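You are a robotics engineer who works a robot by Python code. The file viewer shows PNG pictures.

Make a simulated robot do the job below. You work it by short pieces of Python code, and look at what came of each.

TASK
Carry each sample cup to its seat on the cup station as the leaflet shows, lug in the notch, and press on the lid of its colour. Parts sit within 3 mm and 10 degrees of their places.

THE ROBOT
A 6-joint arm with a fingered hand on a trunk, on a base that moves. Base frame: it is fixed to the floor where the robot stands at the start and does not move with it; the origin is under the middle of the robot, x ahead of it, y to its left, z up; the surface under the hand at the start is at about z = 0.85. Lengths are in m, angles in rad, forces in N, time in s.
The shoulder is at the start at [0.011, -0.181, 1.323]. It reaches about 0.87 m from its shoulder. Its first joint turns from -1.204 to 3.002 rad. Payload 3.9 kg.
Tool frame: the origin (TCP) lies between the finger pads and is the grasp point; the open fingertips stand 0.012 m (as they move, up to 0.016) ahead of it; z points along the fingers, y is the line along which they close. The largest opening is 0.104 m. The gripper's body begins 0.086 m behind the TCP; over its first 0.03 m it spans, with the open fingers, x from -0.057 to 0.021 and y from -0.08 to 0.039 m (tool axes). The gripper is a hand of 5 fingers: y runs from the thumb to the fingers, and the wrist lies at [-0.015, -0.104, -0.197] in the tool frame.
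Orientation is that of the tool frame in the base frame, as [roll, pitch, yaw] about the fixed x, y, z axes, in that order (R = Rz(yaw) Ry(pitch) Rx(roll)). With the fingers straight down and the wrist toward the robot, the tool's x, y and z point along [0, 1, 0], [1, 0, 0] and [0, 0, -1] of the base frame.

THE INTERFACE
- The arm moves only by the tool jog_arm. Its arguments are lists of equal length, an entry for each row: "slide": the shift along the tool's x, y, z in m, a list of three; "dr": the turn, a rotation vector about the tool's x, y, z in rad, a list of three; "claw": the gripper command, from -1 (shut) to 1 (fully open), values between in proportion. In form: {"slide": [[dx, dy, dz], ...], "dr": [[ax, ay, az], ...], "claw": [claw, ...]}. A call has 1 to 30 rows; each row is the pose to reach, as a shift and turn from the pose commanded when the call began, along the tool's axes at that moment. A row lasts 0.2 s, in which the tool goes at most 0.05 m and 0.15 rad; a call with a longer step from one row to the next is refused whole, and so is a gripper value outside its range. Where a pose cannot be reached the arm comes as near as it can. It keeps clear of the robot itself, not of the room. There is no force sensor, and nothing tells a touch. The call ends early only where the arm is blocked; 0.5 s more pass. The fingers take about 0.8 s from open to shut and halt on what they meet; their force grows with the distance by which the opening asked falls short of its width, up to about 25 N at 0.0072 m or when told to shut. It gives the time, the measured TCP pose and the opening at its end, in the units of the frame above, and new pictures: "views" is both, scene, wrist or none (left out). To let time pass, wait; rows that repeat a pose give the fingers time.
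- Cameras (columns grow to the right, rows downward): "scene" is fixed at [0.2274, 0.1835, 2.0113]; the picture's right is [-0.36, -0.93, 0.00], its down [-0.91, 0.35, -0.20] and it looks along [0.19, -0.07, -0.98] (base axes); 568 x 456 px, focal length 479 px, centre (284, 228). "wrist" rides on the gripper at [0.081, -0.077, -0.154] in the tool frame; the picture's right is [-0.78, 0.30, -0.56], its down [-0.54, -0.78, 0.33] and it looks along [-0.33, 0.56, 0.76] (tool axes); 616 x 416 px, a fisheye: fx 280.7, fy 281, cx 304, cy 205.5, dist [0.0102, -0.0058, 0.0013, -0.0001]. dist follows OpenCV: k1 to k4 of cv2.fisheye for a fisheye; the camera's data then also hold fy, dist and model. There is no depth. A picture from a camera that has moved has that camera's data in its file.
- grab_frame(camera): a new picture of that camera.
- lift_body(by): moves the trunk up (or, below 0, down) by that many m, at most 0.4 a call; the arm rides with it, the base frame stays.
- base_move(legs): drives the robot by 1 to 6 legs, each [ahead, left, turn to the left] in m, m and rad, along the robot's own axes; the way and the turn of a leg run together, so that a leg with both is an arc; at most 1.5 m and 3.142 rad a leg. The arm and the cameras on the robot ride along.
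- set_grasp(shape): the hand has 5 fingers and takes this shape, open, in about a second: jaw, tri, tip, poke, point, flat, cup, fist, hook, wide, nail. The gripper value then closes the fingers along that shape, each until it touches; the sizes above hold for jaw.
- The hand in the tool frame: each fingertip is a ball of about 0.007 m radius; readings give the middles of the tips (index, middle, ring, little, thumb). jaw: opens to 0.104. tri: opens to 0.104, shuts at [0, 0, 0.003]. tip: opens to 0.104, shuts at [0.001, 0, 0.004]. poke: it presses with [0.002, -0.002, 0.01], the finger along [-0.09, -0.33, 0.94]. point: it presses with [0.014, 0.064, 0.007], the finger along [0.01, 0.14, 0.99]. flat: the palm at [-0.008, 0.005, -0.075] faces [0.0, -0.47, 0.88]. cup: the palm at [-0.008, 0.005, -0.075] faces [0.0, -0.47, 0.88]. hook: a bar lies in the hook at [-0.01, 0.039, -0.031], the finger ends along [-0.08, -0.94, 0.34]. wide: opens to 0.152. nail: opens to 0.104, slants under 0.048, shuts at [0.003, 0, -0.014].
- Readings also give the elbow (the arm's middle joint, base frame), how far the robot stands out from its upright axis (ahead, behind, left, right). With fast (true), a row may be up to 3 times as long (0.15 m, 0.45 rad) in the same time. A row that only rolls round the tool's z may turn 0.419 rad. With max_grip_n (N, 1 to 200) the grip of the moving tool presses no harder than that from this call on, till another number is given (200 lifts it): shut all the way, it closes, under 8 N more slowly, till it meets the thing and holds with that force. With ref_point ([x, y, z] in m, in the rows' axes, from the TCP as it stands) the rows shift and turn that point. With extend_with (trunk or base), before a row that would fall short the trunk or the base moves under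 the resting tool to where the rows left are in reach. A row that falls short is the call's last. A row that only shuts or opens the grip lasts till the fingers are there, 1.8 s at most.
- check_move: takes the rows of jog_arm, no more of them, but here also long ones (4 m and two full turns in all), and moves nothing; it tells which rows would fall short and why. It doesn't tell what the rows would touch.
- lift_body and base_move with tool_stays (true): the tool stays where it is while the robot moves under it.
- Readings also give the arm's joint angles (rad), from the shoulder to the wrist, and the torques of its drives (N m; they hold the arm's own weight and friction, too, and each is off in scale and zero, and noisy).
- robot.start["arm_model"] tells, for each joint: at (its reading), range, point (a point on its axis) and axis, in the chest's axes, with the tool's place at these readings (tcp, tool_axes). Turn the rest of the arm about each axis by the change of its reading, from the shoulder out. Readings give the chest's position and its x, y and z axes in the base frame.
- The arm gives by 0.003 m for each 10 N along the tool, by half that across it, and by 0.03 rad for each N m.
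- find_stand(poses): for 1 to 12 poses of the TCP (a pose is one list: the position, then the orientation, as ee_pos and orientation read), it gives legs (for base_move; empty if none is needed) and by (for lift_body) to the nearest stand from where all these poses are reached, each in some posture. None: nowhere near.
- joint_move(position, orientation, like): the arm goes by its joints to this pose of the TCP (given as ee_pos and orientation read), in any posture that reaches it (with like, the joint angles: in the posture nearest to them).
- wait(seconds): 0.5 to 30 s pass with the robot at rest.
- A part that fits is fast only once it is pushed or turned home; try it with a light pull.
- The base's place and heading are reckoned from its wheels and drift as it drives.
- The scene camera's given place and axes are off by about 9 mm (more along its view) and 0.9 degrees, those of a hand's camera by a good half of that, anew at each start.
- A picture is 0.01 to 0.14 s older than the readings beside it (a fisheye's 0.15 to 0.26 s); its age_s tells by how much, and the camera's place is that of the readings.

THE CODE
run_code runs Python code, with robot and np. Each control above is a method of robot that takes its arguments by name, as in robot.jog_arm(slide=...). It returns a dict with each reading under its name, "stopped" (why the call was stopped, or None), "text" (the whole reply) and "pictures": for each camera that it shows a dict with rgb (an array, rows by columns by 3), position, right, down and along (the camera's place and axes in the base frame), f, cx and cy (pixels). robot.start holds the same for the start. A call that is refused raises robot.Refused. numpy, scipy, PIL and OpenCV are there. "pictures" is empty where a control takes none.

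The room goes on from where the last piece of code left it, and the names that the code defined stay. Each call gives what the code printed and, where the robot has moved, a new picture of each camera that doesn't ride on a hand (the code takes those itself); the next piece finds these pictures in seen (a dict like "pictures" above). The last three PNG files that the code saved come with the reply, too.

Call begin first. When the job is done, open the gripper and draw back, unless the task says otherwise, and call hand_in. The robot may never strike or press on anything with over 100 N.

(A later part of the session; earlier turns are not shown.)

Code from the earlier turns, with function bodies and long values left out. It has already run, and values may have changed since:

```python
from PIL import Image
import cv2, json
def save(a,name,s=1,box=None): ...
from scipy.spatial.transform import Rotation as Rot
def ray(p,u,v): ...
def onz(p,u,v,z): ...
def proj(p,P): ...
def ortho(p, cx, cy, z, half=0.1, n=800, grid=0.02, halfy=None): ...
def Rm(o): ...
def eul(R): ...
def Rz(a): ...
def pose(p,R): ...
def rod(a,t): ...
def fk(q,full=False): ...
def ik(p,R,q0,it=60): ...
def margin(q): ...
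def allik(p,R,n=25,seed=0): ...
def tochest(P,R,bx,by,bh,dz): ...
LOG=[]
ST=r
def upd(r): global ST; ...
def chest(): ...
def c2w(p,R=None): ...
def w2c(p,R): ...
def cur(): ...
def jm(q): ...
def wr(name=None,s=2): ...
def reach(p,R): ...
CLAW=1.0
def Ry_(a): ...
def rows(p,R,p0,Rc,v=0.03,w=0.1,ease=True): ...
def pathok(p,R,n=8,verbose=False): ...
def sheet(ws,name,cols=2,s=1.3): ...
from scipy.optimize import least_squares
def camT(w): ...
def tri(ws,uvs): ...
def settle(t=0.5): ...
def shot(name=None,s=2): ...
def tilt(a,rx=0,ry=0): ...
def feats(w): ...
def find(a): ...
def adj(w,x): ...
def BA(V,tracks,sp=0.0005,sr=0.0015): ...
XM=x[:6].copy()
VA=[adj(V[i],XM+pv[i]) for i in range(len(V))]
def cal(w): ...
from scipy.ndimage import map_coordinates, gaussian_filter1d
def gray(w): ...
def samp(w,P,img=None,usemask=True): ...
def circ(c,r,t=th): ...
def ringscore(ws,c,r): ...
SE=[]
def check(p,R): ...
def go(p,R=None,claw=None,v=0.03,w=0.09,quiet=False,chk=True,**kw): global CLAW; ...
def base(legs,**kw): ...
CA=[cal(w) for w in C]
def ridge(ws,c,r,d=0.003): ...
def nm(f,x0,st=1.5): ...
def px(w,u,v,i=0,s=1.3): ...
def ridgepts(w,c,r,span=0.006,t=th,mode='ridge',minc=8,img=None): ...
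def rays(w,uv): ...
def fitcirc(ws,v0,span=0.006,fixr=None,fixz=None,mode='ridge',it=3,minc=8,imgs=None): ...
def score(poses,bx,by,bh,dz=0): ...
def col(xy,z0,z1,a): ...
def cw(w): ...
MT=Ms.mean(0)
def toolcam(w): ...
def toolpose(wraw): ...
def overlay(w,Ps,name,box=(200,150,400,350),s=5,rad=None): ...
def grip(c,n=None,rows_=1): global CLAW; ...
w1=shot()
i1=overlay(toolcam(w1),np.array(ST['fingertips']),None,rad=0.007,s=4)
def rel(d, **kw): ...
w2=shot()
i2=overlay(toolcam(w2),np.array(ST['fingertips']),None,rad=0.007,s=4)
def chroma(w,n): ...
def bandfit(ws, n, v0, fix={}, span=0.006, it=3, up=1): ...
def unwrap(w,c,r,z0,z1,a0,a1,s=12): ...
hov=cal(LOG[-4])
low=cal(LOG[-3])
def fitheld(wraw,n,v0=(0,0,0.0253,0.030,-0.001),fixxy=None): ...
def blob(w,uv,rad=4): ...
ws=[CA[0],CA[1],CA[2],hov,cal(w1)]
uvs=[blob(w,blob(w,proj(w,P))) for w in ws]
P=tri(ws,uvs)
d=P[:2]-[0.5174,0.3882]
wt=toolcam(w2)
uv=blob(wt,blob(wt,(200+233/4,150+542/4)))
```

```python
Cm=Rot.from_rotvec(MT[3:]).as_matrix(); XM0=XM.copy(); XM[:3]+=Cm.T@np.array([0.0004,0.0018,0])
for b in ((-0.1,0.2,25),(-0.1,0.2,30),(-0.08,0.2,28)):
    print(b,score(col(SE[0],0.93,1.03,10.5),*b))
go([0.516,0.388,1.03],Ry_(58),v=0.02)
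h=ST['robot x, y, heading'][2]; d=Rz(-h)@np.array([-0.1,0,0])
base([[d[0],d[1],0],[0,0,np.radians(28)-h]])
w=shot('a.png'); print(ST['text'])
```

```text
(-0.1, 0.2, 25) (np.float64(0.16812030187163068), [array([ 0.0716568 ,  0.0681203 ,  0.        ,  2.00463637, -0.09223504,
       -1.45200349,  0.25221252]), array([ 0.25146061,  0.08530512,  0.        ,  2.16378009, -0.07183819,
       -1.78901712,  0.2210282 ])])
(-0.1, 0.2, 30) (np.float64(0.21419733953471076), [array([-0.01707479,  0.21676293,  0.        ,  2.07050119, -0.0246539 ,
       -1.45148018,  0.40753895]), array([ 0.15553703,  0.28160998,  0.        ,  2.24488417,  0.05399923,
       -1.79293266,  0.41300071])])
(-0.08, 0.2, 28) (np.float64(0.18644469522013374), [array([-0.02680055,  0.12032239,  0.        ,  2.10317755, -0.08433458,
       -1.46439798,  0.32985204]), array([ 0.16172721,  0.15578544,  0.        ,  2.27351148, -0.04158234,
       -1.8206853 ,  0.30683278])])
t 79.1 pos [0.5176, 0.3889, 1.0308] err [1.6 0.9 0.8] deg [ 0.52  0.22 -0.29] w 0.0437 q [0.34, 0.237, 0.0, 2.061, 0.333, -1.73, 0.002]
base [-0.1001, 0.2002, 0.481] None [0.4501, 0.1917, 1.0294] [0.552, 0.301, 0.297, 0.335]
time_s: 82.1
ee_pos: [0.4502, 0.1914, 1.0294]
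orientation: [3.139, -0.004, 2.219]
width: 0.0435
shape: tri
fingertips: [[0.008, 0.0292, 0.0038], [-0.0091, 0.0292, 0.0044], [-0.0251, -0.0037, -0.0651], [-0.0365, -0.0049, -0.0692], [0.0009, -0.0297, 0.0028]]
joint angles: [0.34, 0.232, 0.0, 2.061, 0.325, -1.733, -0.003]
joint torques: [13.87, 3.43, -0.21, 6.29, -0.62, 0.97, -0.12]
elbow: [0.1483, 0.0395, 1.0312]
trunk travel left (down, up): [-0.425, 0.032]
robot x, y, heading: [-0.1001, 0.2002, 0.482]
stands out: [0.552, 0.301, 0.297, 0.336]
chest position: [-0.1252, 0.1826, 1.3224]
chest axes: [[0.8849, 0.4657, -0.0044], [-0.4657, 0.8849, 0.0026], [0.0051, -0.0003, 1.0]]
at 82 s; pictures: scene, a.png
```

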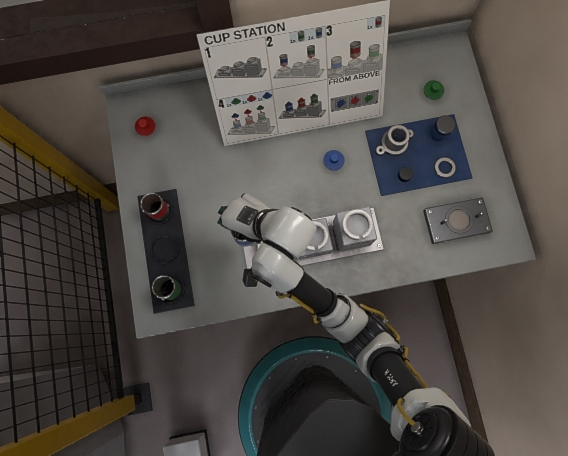

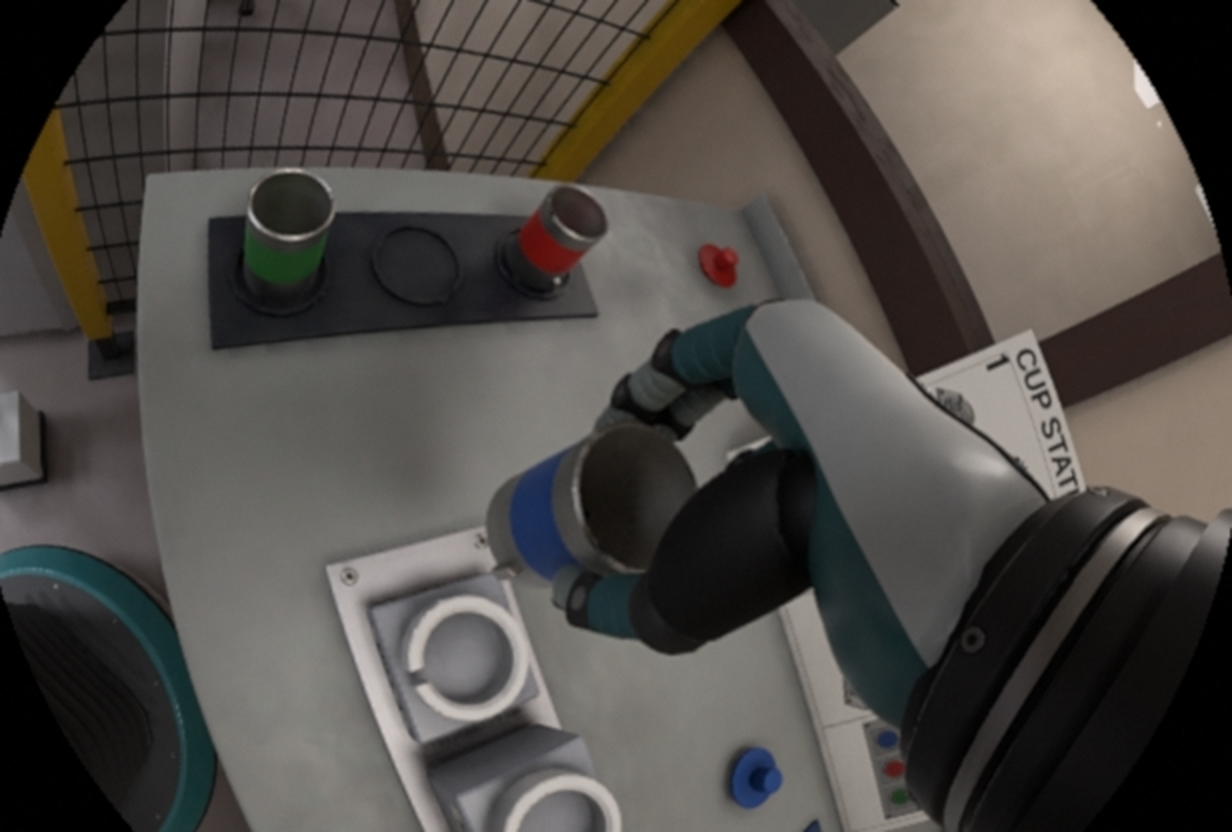

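```python
for k,c in enumerate(SE):
    print('outer',fitcirc(VA,[*c,0.034],span=0.004,mode='fall',minc=8))
    print('inner',fitcirc(VA,[*c,0.0255],span=0.004,mode='rise',minc=8))
w=cal(LOG[-1])
print(fitcirc([w],[*SE[0],0.0255],span=0.005,mode='rise',fixz=0.893))
print(fitcirc([w],[*SE[0],0.034],span=0.005,mode='fall',fixz=0.896))
Image.fromarray(ortho(w,*SE[0],0.07,900,0.01)).save('a.png')
# block top height from corner
print(tri([VA[4],VA[5],VA[8],VA[6]],[px(0,258,1393,4),px(0,1110,1354,5),((195+.5)/1.3-.5,(805-541+.5)/1.3-.5),((160+.5)/1.3-.5,(252+.5)/1.3-.5)]))
```

```text
outer (array([0.42002891, 0.1446331 , 0.89568421, 0.03385236]), np.float64(0.17), [58, 31, 26, 59, 59, 58, 59, 58, 59])
inner (array([0.41985929, 0.14454512, 0.89402438, 0.02546544]), np.float64(0.17), [58, 31, 26, 60, 58, 59, 58, 59, 59])
outer (array([0.40254633, 0.04620526, 0.93090125, 0.03395288]), np.float64(0.33), [58, 43, 58, 58, 58, 57, 59, 60, 58])
inner (array([0.40231633, 0.04596416, 0.92964419, 0.02548772]), np.float64(0.17), [59, 47, 58, 58, 58, 58, 58, 58, 58])
outer (array([ 0.38488248, -0.05235034,  0.96707281,  0.03378148]), np.float64(0.18), [25, 39, 60, 57, 33, 36, 48, 29, 50])
inner (array([ 0.38473649, -0.0523449 ,  0.96507658,  0.02553639]), np.float64(0.17), [23, 47, 58, 58, 35, 45, 58, 28, 45])
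(array([0.42116621, 0.142332  , 0.893     , 0.02565955]), np.float64(0.13), [54])
(array([0.42123492, 0.14247476, 0.896     , 0.03398311]), np.float64(0.17), [52])
[0.43957495 0.09314934 0.90843618]
at 82 s; pictures: a.png
```

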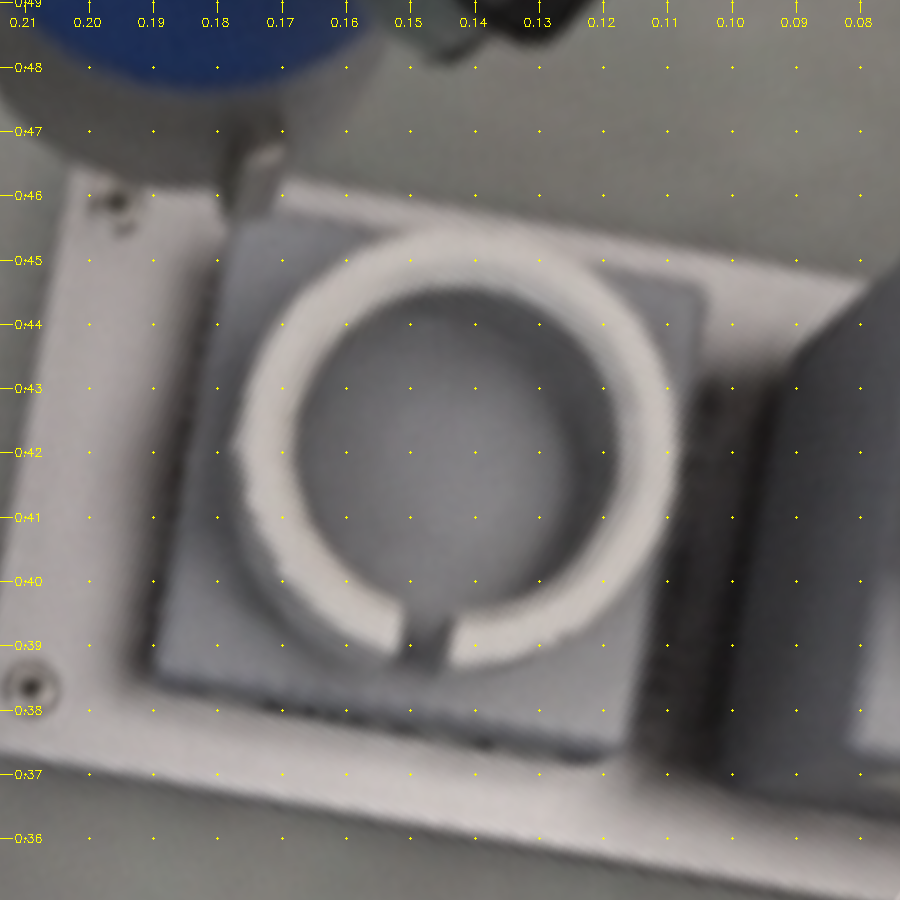

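```python
ims=[ortho(VA[i],*SE[1][:2],0.915,0.06,500,0.01) for i in (0,2,3,4,5,7)]
sheet(ims,'a.png',3,1)
S1=np.array([0.4212,0.1424,0.8957])
go([*S1[:2],0.99],Ry_(10.5),v=0.02)
w=shot('b.png')
```

```text
t 84.9 pos [0.4211, 0.1425, 0.9896] err [-0.1  0.1 -0.4] deg [0.03 0.16 0.23] w 0.0426 q [0.145, 0.164, 0.0, 2.145, -0.033, -1.669, 0.312]
at 85 s; pictures: scene, a.png, b.png
```

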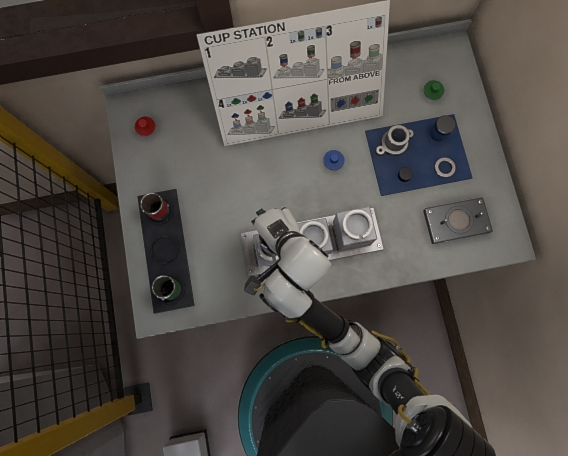

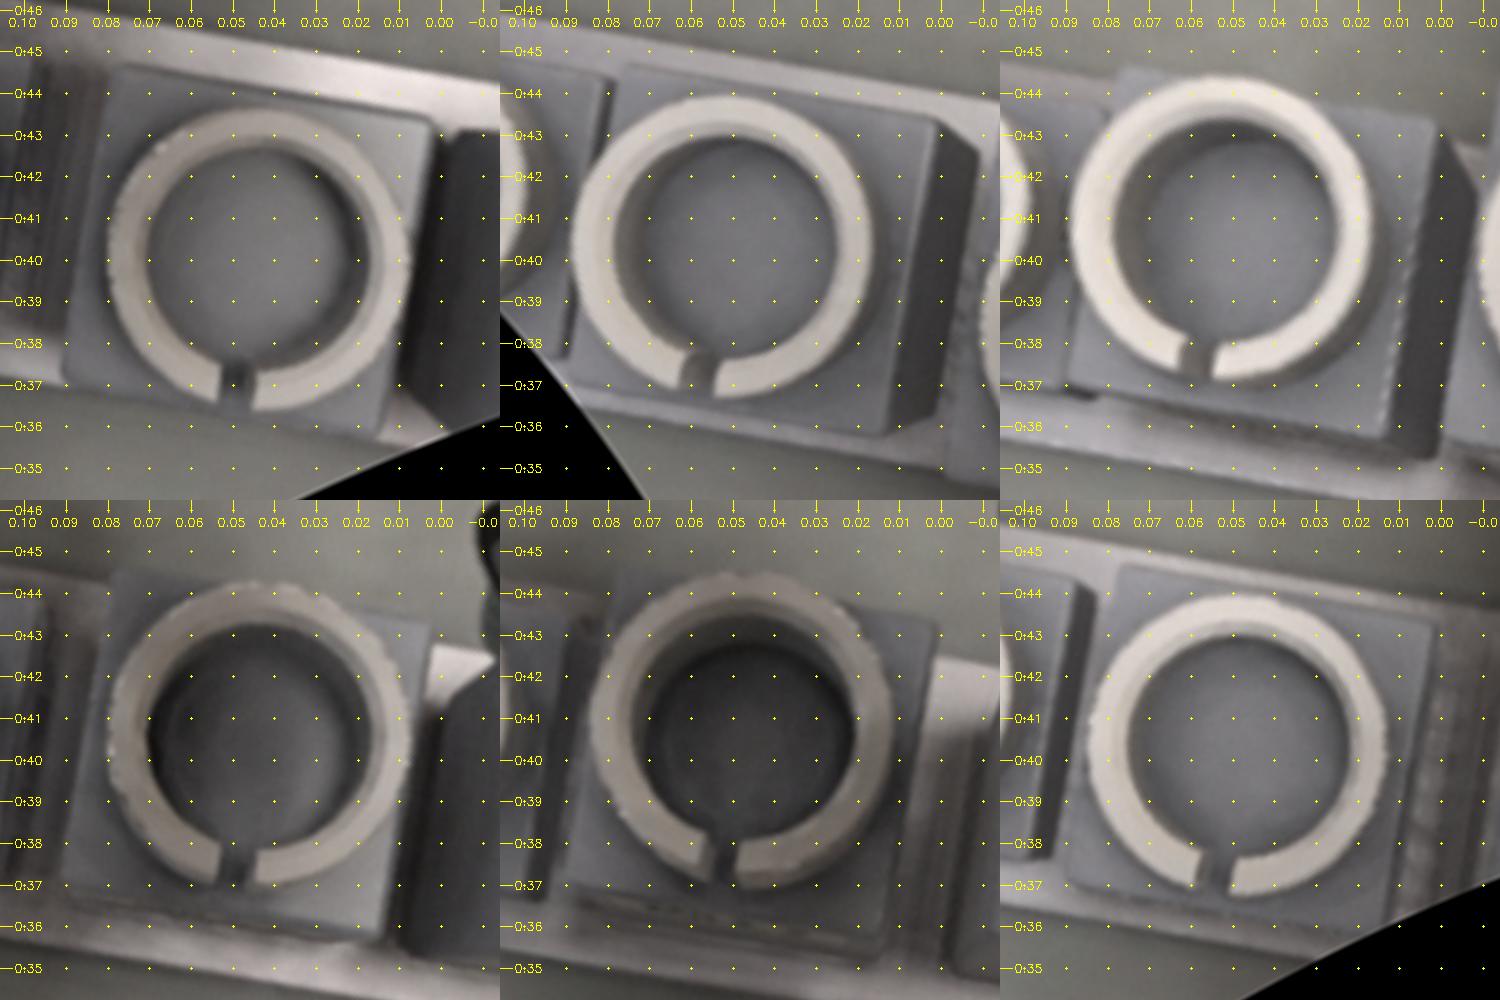

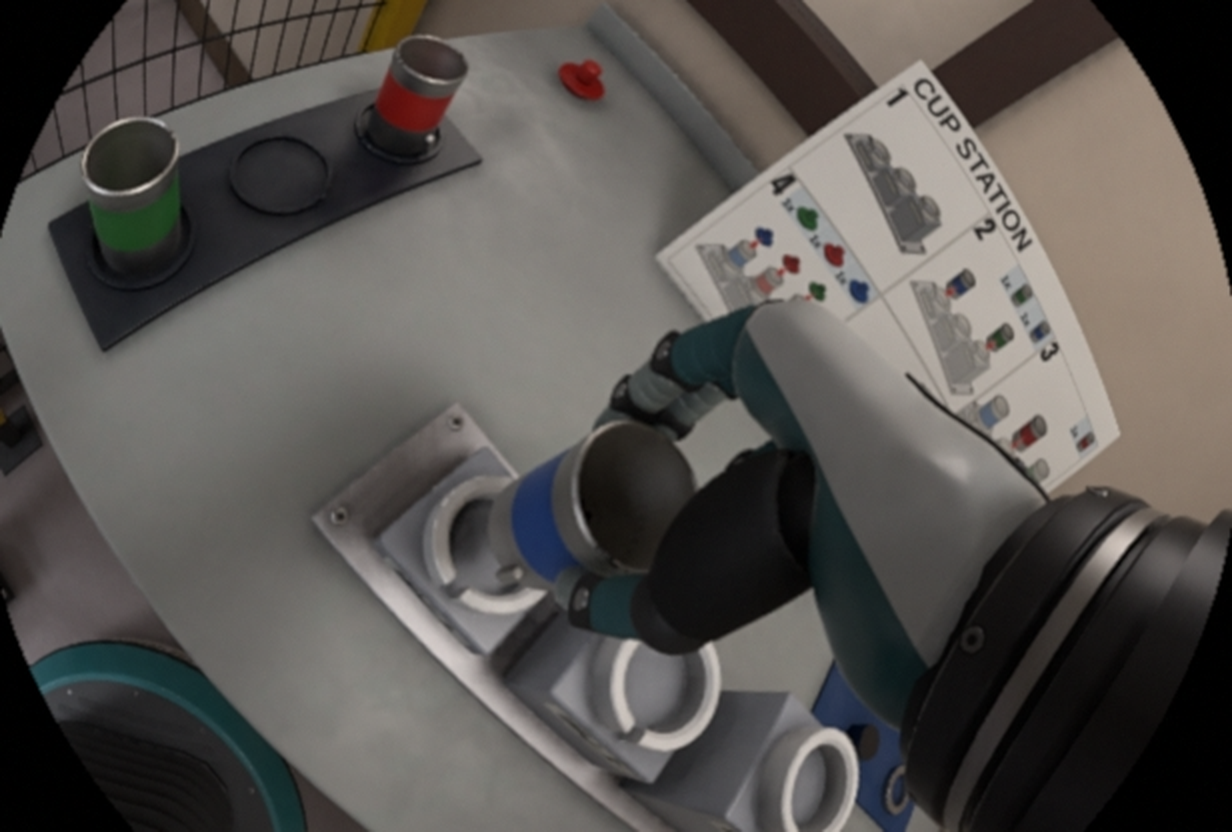

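```python
go([*S1[:2],0.96],Ry_(10.5),v=0.015)
def seatfit(w,S,z0):
    # joint fit of the inner and outer ring edges with known radii, fixed height
    c=np.array(S[:2],float)
    for k in range(3):
        Pi=rays(w,ridgepts(w,[*c,z0-0.0016],0.0255,0.004 if k==0 else 0.0025,mode='rise',minc=10))
        Po=rays(w,ridgepts(w,[*c,z0],0.0339,0.004 if k==0 else 0.0025,mode='fall',minc=10))
        o=np.array(w['position']); Pi=(o+Pi*((z0-0.0016-o[2])/Pi[:,2])[:,None])[:,:2]; Po=(o+Po*((z0-o[2])/Po[:,2])[:,None])[:,:2]
        s=least_squares(lambda u:np.r_[np.linalg.norm(Pi-u,axis=1)-0.0255,np.linalg.norm(Po-u,axis=1)-0.0339]*1000,c,loss='cauchy',f_scale=0.3,x_scale=1e-3); c=s.x
    return c,np.median(np.abs(s.fun)).round(2),len(Pi),len(Po)
def draw(w,curves,name=None,box=(200,210,340,330),s=8,gam=0.7):
    im=cv2.resize(w['rgb'][box[1]:box[3],box[0]:box[2]],None,fx=s,fy=s,interpolation=cv2.INTER_CUBIC)
    im=(255*(im/255.)**gam).astype(np.uint8)
    for P,colr in curves:
        for uv in (proj(w,P)-box[:2]+.5)*s: cv2.circle(im,(int(uv[0]),int(uv[1])),1,colr,-1)
    if name: Image.fromarray(im).save(name)
    return im
def lugpts(c,az,z0,z1,r0=0.0245,r1=0.0305,hw=0.0025):
    e=np.array([np.cos(np.radians(az)),np.sin(np.radians(az)),0]); f=np.array([-e[1],e[0],0]); out=[]
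    for sg in (1,-1):
        for r in np.linspace(r0,r1,6): out.append(np.r_[c[:2],z1]+e*r+f*sg*hw)
        for z in np.linspace(z0,z1,8): out.append(np.r_[c[:2],z]+e*r1+f*sg*hw)
    return np.array(out)
def look(n,S,az=170,name='a.png'):
    wr_=shot(); w=cal(wr_); p,R=toolpose(wr_)
    v,e,k=fitheld(wr_,n); print('held',(v*1000).round(1),e,k,'tips',ST['fingertips'][:2],ST['fingertips'][4])
    c,e2,a,b=seatfit(w,S,S[2]); print('seat',c.round(4),e2,a,b)
    cb=p+R@np.array([v[0],v[1],v[3]+0.026]); print('tcp',p.round(4),'cup bottom',cb.round(4),'seat-cup mm',((c-cb[:2])*1000).round(1),'tilt',np.degrees(R[:2,2]).round(2))
    i1=draw(w,[]); i2=draw(w,[(circ([*c,S[2]],0.0339),(255,255,0)),(circ([*c,S[2]-0.0016],0.0255),(255,255,0)),(circ(cb,0.0243),(255,0,0)),(circ(cb+[0,0,0.026],0.0253),(0,255,0)),(circ(cb+[0,0,0.057],0.0253),(0,255,0)),(lugpts(cb,az,cb[2],cb[2]+0.021),(255,0,255))])
    Image.fromarray(i1).save('b.png'); Image.fromarray(i2).save(name)
    return w,c,cb
for w_ in LOG[-3:]: print(fitheld(w_,'b'))
w,c,cb=look('b',S1)
```

```text
t 86.5 pos [0.4207, 0.1426, 0.9605] err [-0.5  0.2  0.5] deg [-0.03 -0.16 -0.12] w 0.0426 q [0.089, 0.145, 0.0, 2.094, -0.061, -1.56, 0.319]
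(array([-0.00067423, -0.00032557,  0.02529989,  0.02851057, -0.00333185]), np.float64(0.16), array([ 6, 34, 30]))
(array([ 0.00010411, -0.00094939,  0.0252999 ,  0.0277305 , -0.00426688]), np.float64(0.11), array([ 5, 33, 30]))
(array([-0.00153446,  0.0002938 ,  0.02529993,  0.03094517, -0.00065563]), np.float64(0.08), array([ 5, 34, 29]))
held [-1.2 -0.1 25.3 29.8 -1.5] 0.11 [ 5 35 29] tips [[0.008, 0.0292, 0.0038], [-0.0091, 0.0292, 0.0044]] [-0.0003, -0.0296, 0.0034]
seat [0.4198 0.1418] 0.59 29 40
tcp [0.4214 0.141  0.961 ] cup bottom [0.4218 0.1397 0.9052] seat-cup mm [-2.   2.1] tilt [ 0.31 -0.11]
at 87 s; pictures: scene, b.png, a.png
```

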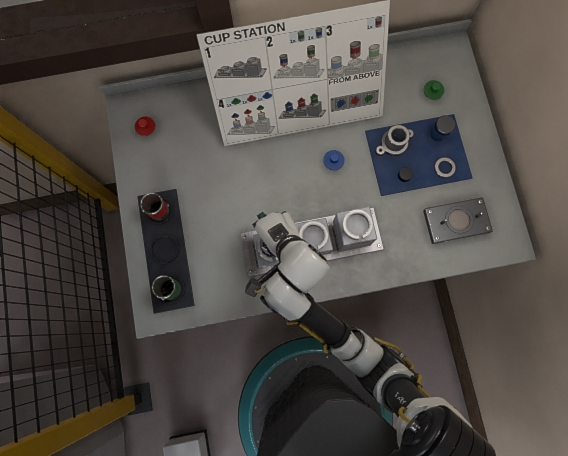

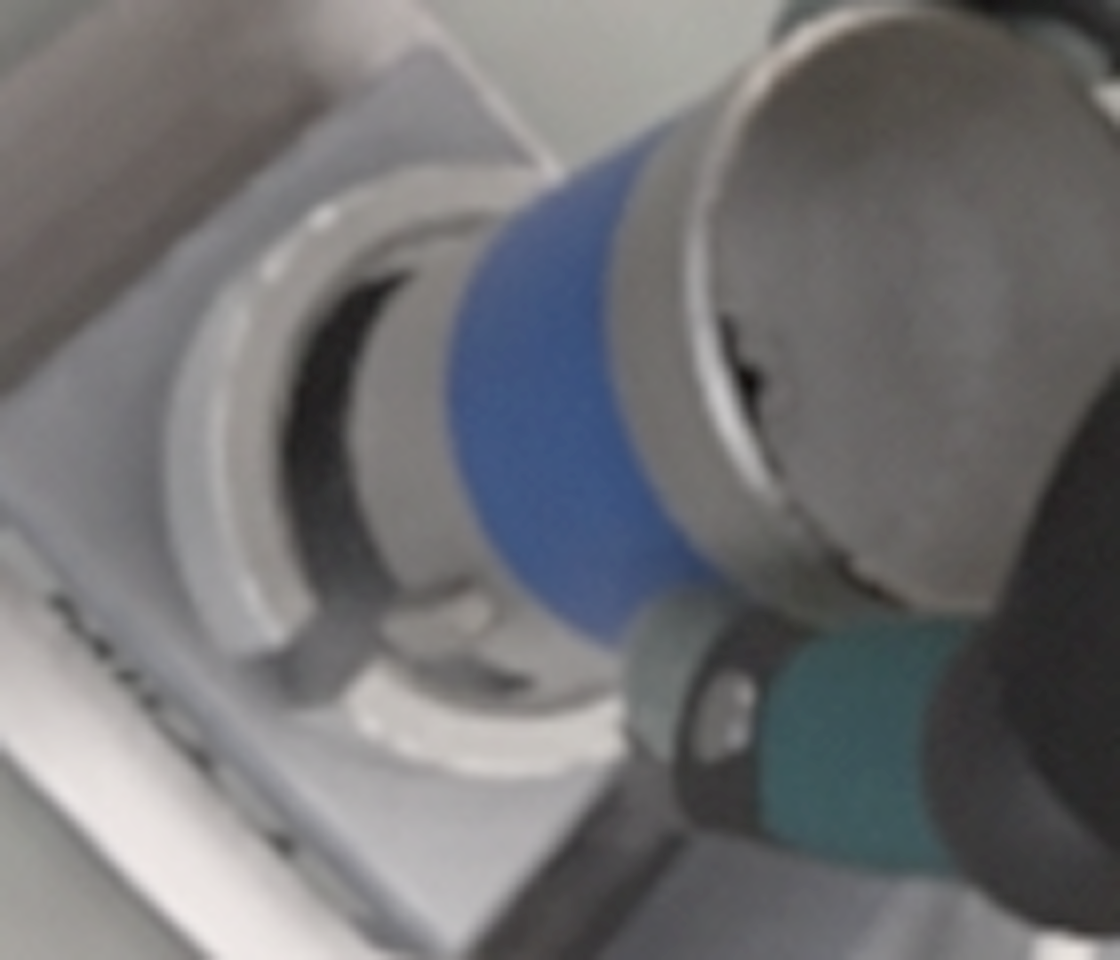

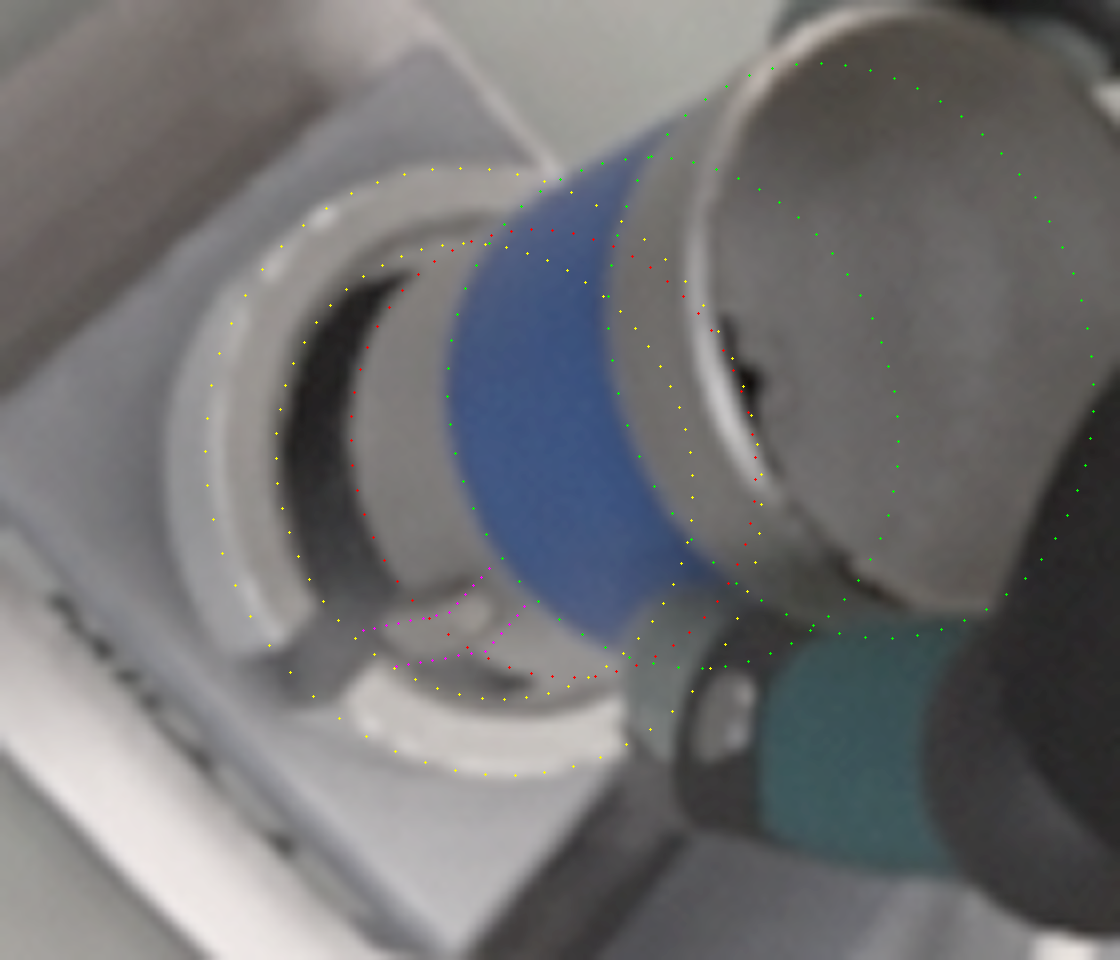

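```python
rel([-0.0012,0.0015,-0.007],dz=1.5,v=0.005)
w,c,cb=look('b',S1)
```

```text
rel t 88.0 None [0.4212, 0.1443, 0.953] moved [ 0.4  1.5 -7.2] w 0.0426 tq [10.13, 3.3, -0.04, 7.49, -1.11, 1.05, -0.13]
held [-0.8 -0.6 25.3 28.5 -2.6] 0.12 [ 5 35 30] tips [[0.008, 0.0292, 0.0038], [-0.0091, 0.0292, 0.0044]] [-0.0003, -0.0296, 0.0034]
seat [0.4203 0.1441] 0.7 36 30
tcp [0.4212 0.144  0.9544] cup bottom [0.421  0.1431 0.8999] seat-cup mm [-0.8  0.9] tilt [0.26 0.07]
at 88 s; pictures: scene, b.png, a.png
```

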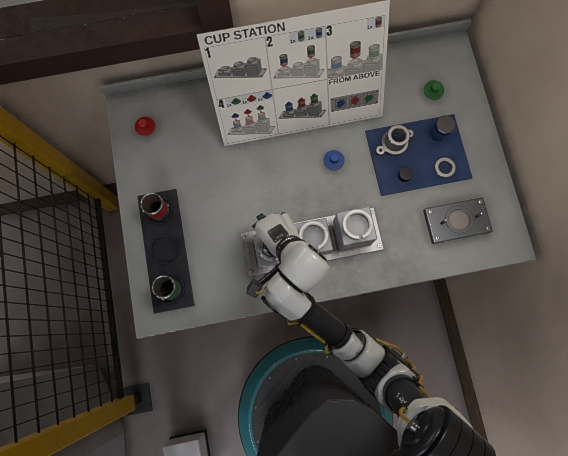

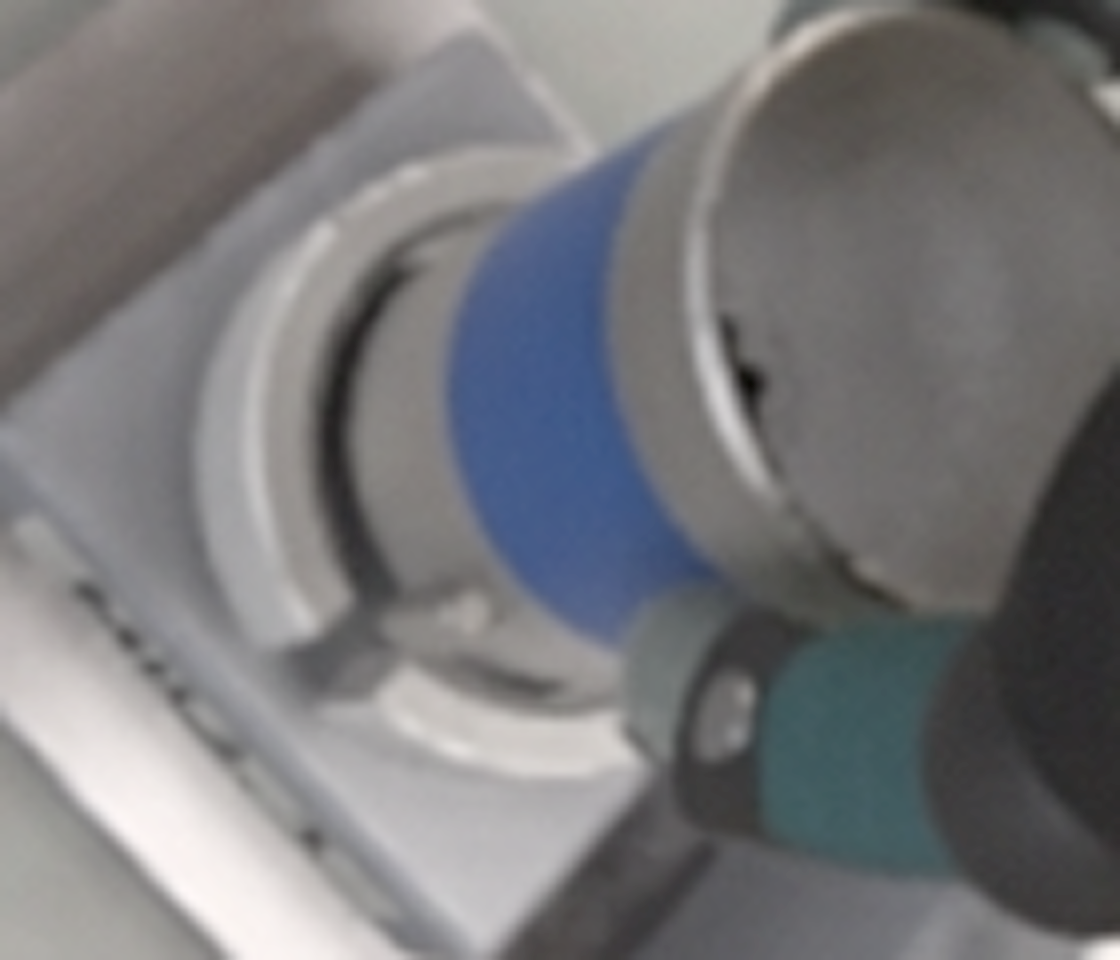

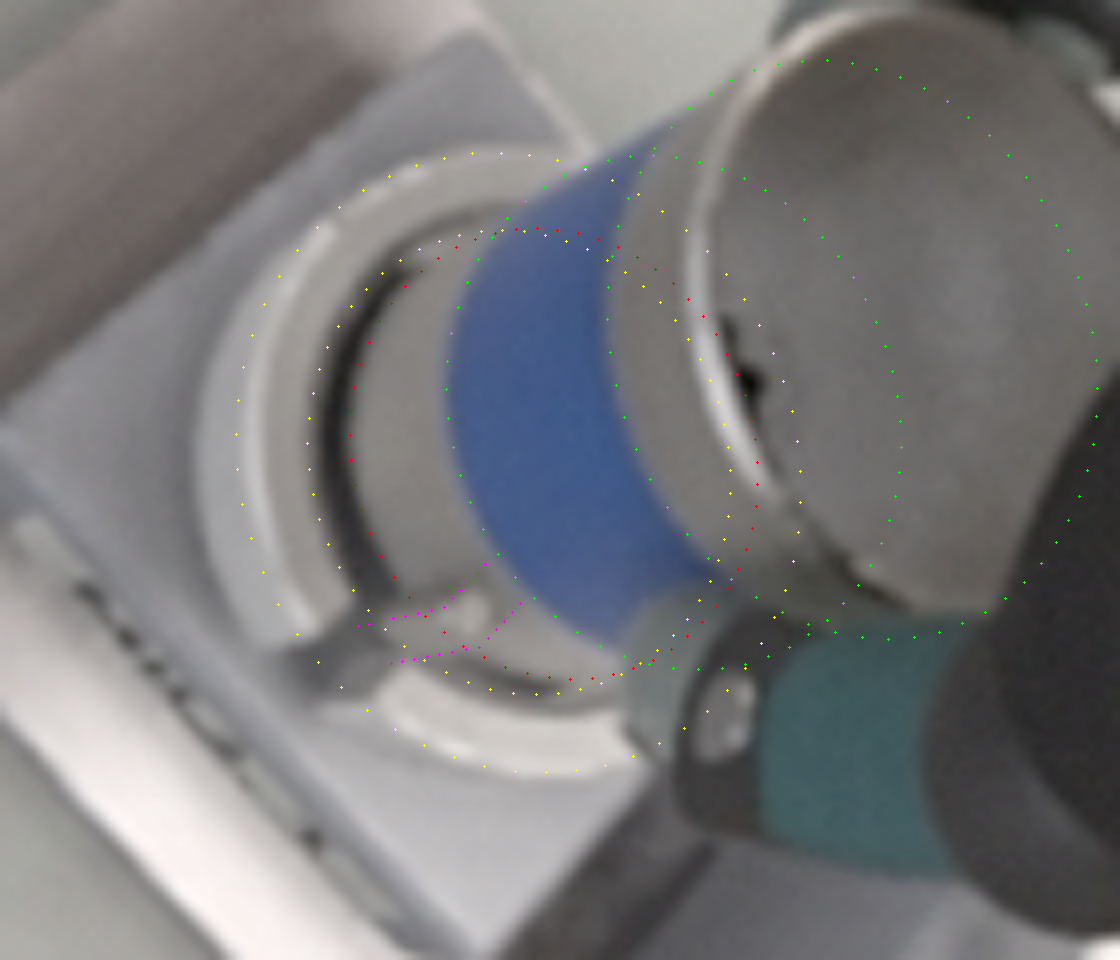

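```python
rel([0,0,-0.010],v=0.004)
w,c,cb=look('b',S1)
```

```text
rel t 89.8 None [0.4204, 0.1443, 0.9439] moved [-0.7  0.  -9.3] w 0.0426 tq [9.75, 4.37, -0.1, 7.65, -0.99, 1.06, -0.11]
held [-0.4 -0.9 25.3 27.8 -3.7] 0.15 [ 5 35 30] tips [[0.008, 0.0292, 0.0038], [-0.0091, 0.0292, 0.0044]] [-0.0003, -0.0296, 0.0034]
seat [0.4195 0.1436] 0.72 31 27
tcp [0.4206 0.1426 0.9442] cup bottom [0.4199 0.142  0.8904] seat-cup mm [-0.4  1.6] tilt [ 0.15 -0.01]
at 90 s; pictures: scene, b.png, a.png
```

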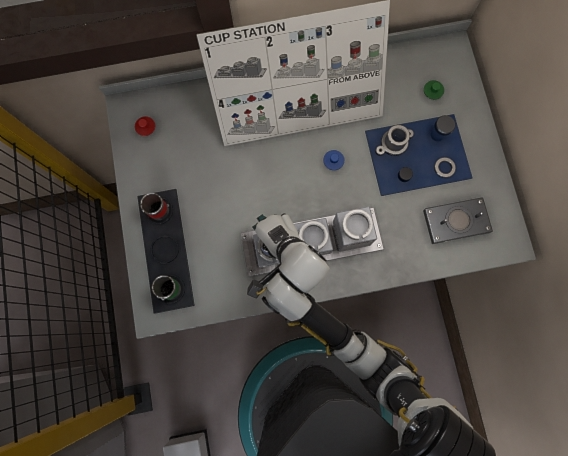

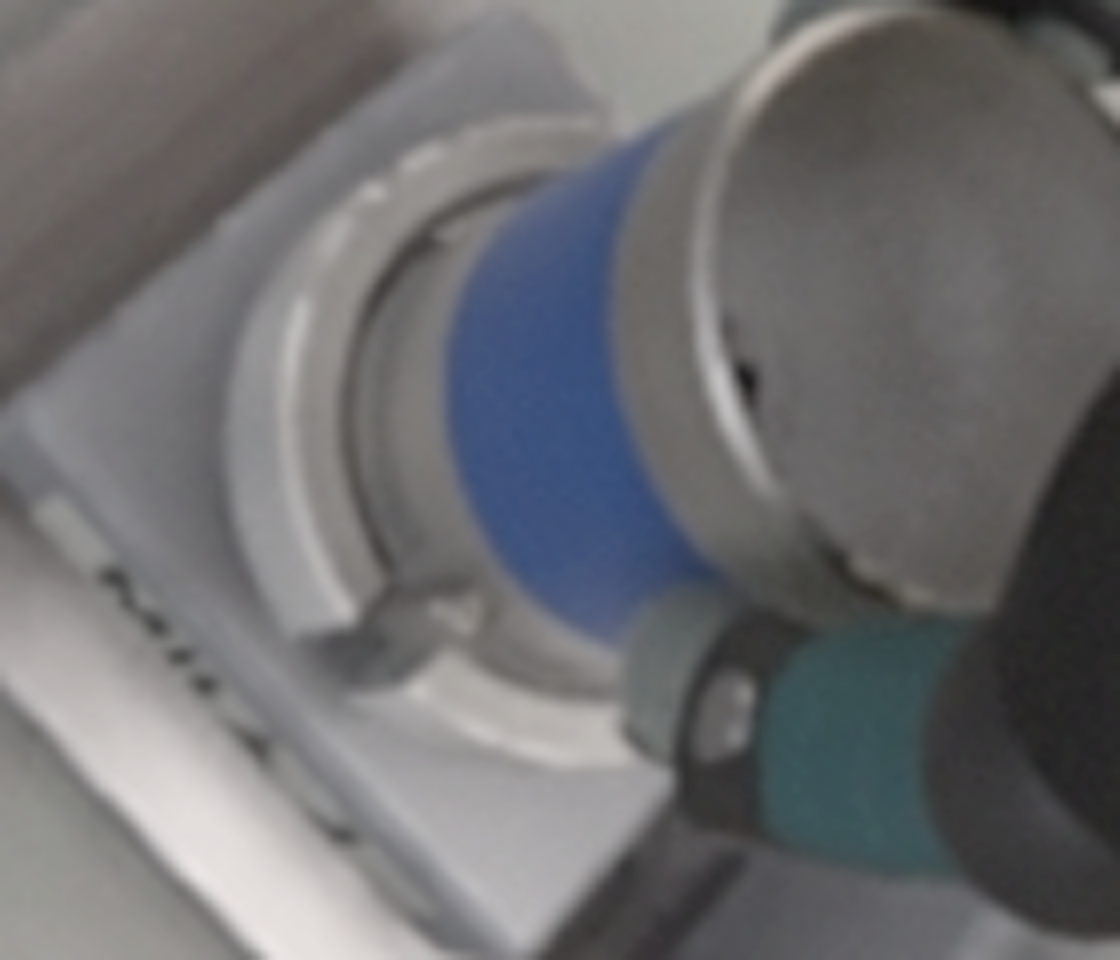

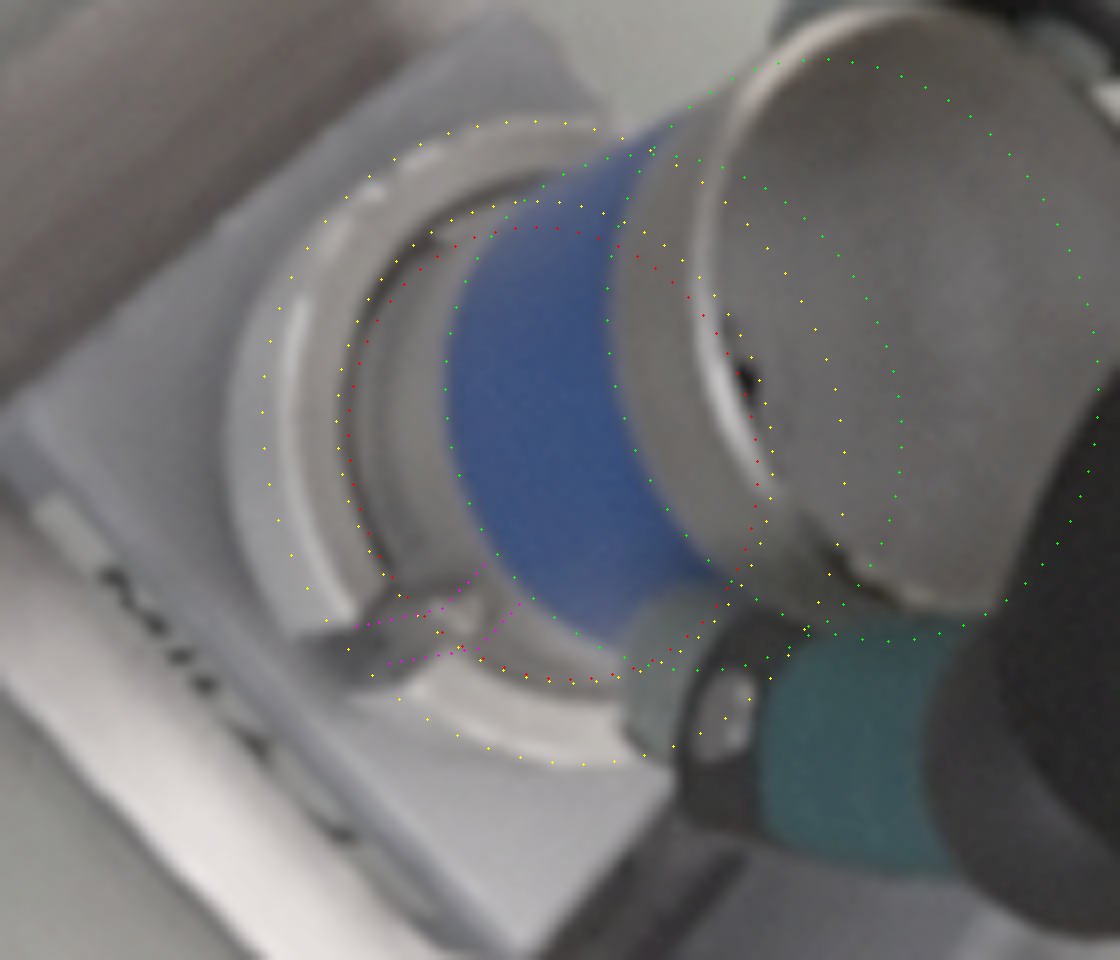

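```python
rel([0,0,-0.007],v=0.004)
for i in range(3):
    rel([0,0,-0.002],v=0.004); w=shot(); print((fitheld(w,'b')[0]*1000).round(1),toolpose(w)[0].round(4),ST['joint torques'])
w,c,cb=look('b',S1)
```

```text
rel t 91.2 None [0.4202, 0.1438, 0.937] moved [-0.2 -0.1 -6.8] w 0.0426 tq [9.68, 3.49, 0.07, 6.83, -1.22, 1.06, -0.23]
rel t 91.7 None [0.4196, 0.1437, 0.9349] moved [-0.6 -0.1 -2.1] w 0.0426 tq [9.62, 4.29, -0.33, 7.98, -1.12, 0.86, -0.17]
[-0.  -1.3 25.3 26.8 -5.1] [0.4195 0.143  0.9352] [9.7, 4.09, -0.16, 7.5, -1.15, 0.9, -0.19]
rel t 92.7 None [0.4201, 0.1448, 0.9338] moved [ 0.6  1.2 -1.1] w 0.0428 tq [8.59, 3.4, -0.14, 6.68, -1.07, 0.75, -0.28]
[ 0.  -1.2 25.3 26.6 -4.7] [0.4201 0.1435 0.9334] [8.05, 4.33, 0.01, 6.25, -0.97, 0.58, -0.23]
rel t 93.5 None [0.4201, 0.1447, 0.9335] moved [ 0.1 -0.1 -0.3] w 0.0428 tq [6.72, 4.02, -0.15, 4.77, -0.94, 0.42, -0.21]
[-0.4 -0.7 25.3 27.7 -3.9] [0.4201 0.1434 0.9332] [7.21, 3.74, -0.16, 4.56, -0.92, 0.29, -0.28]
held [-0.3 -0.8 25.3 27.5 -4.1] 0.15 [ 5 35 30] tips [[0.008, 0.0292, 0.0038], [-0.0091, 0.0292, 0.0044]] [-0.0003, -0.0296, 0.0034]
seat [0.4186 0.1448] 0.64 29 26
tcp [0.4201 0.1434 0.9332] cup bottom [0.4196 0.1431 0.8797] seat-cup mm [-1.   1.7] tilt [0.25 0.17]
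at 95 s; pictures: scene, b.png, a.png
```

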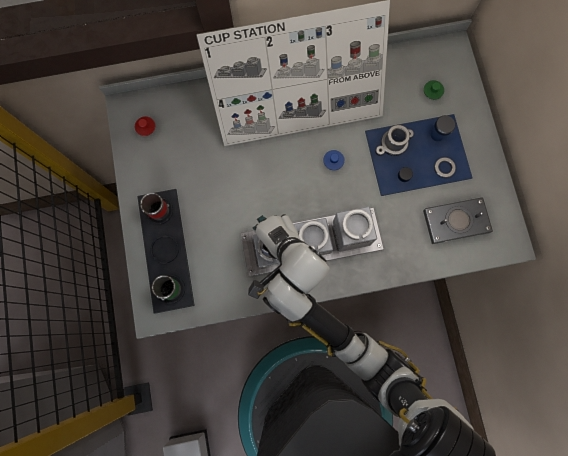

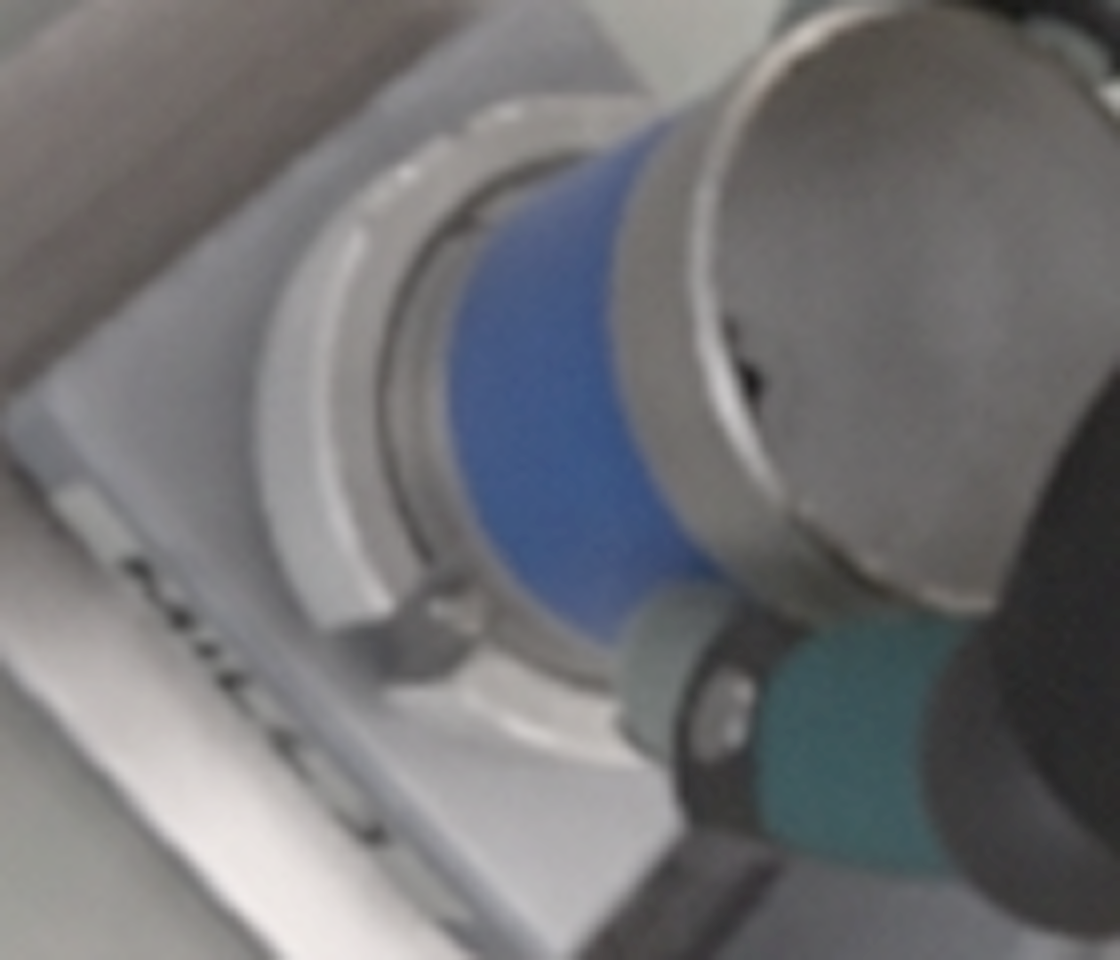

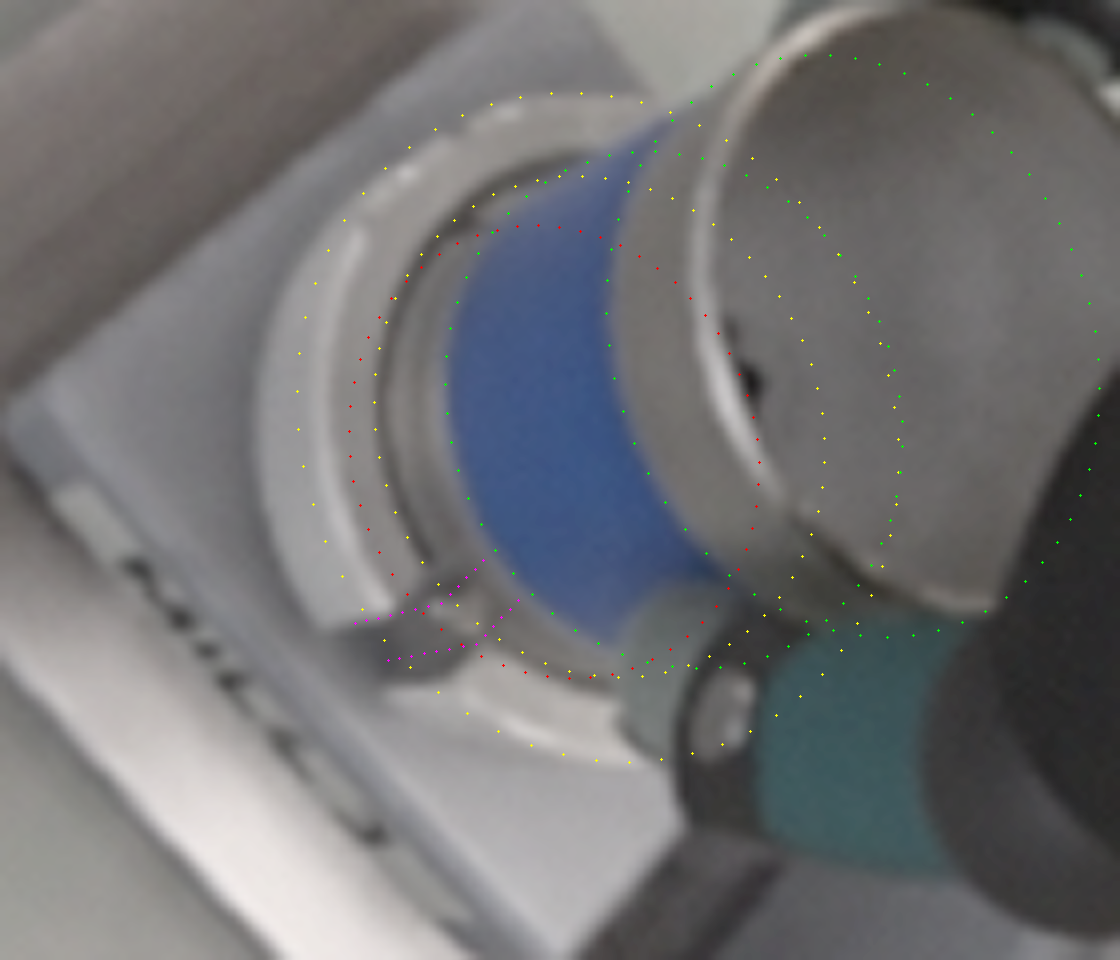

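```python
rel([0,0,0.0015]); grip(cw(0.056)); grip(cw(0.076))
rel([0,0,0.045],v=0.015)
w=cal(shot('a.png')); print(fitcirc([w],[0.4205,0.143,0.951,0.0249],fixr=0.0249))
go([0.46,0.12,1.04],tilt(20,-10,0))
w=cal(shot('b.png'))
```

```text
rel t 94.9 None [0.42, 0.1446, 0.9336] moved [-0.1  0.   0.1] w 0.0428 tq [7.62, 3.79, -0.07, 5.63, -0.89, 0.14, -0.28]
grip 96.3 None w 0.0566 [[0.0075, 0.0348, 0.0037], [-0.0078, 0.0358, 0.0044], [-0.0245, -0.007, -0.0569], [-0.0359, -0.008, -0.0629], [-0.0002, -0.036, 0.0028]] [0.4208, 0.1434, 0.9319]
grip 96.9 None w 0.0764 [[0.0091, 0.0447, 0.0044], [-0.0084, 0.0453, 0.0035], [-0.0259, -0.0062, -0.055], [-0.0359, -0.008, -0.0626], [-0.0005, -0.0464, 0.0036]] [0.4208, 0.1435, 0.9319]
rel t 98.4 None [0.4179, 0.145, 0.9761] moved [-2.9  1.5 44.2] w 0.077 tq [10.2, 3.41, -0.19, 6.4, -0.86, 0.71, -0.2]
(array([0.41832498, 0.14339917, 0.95489199, 0.0249    ]), np.float64(0.35), [42])
t 100.4 pos [0.462, 0.1188, 1.0426] err [ 2.  -1.2  2.6] deg [-0.14 -0.12 -0.28] w 0.077 q [0.103, 0.515, 0.0, 2.215, 0.281, -1.47, 0.405]
at 101 s; pictures: scene, a.png, b.png
```

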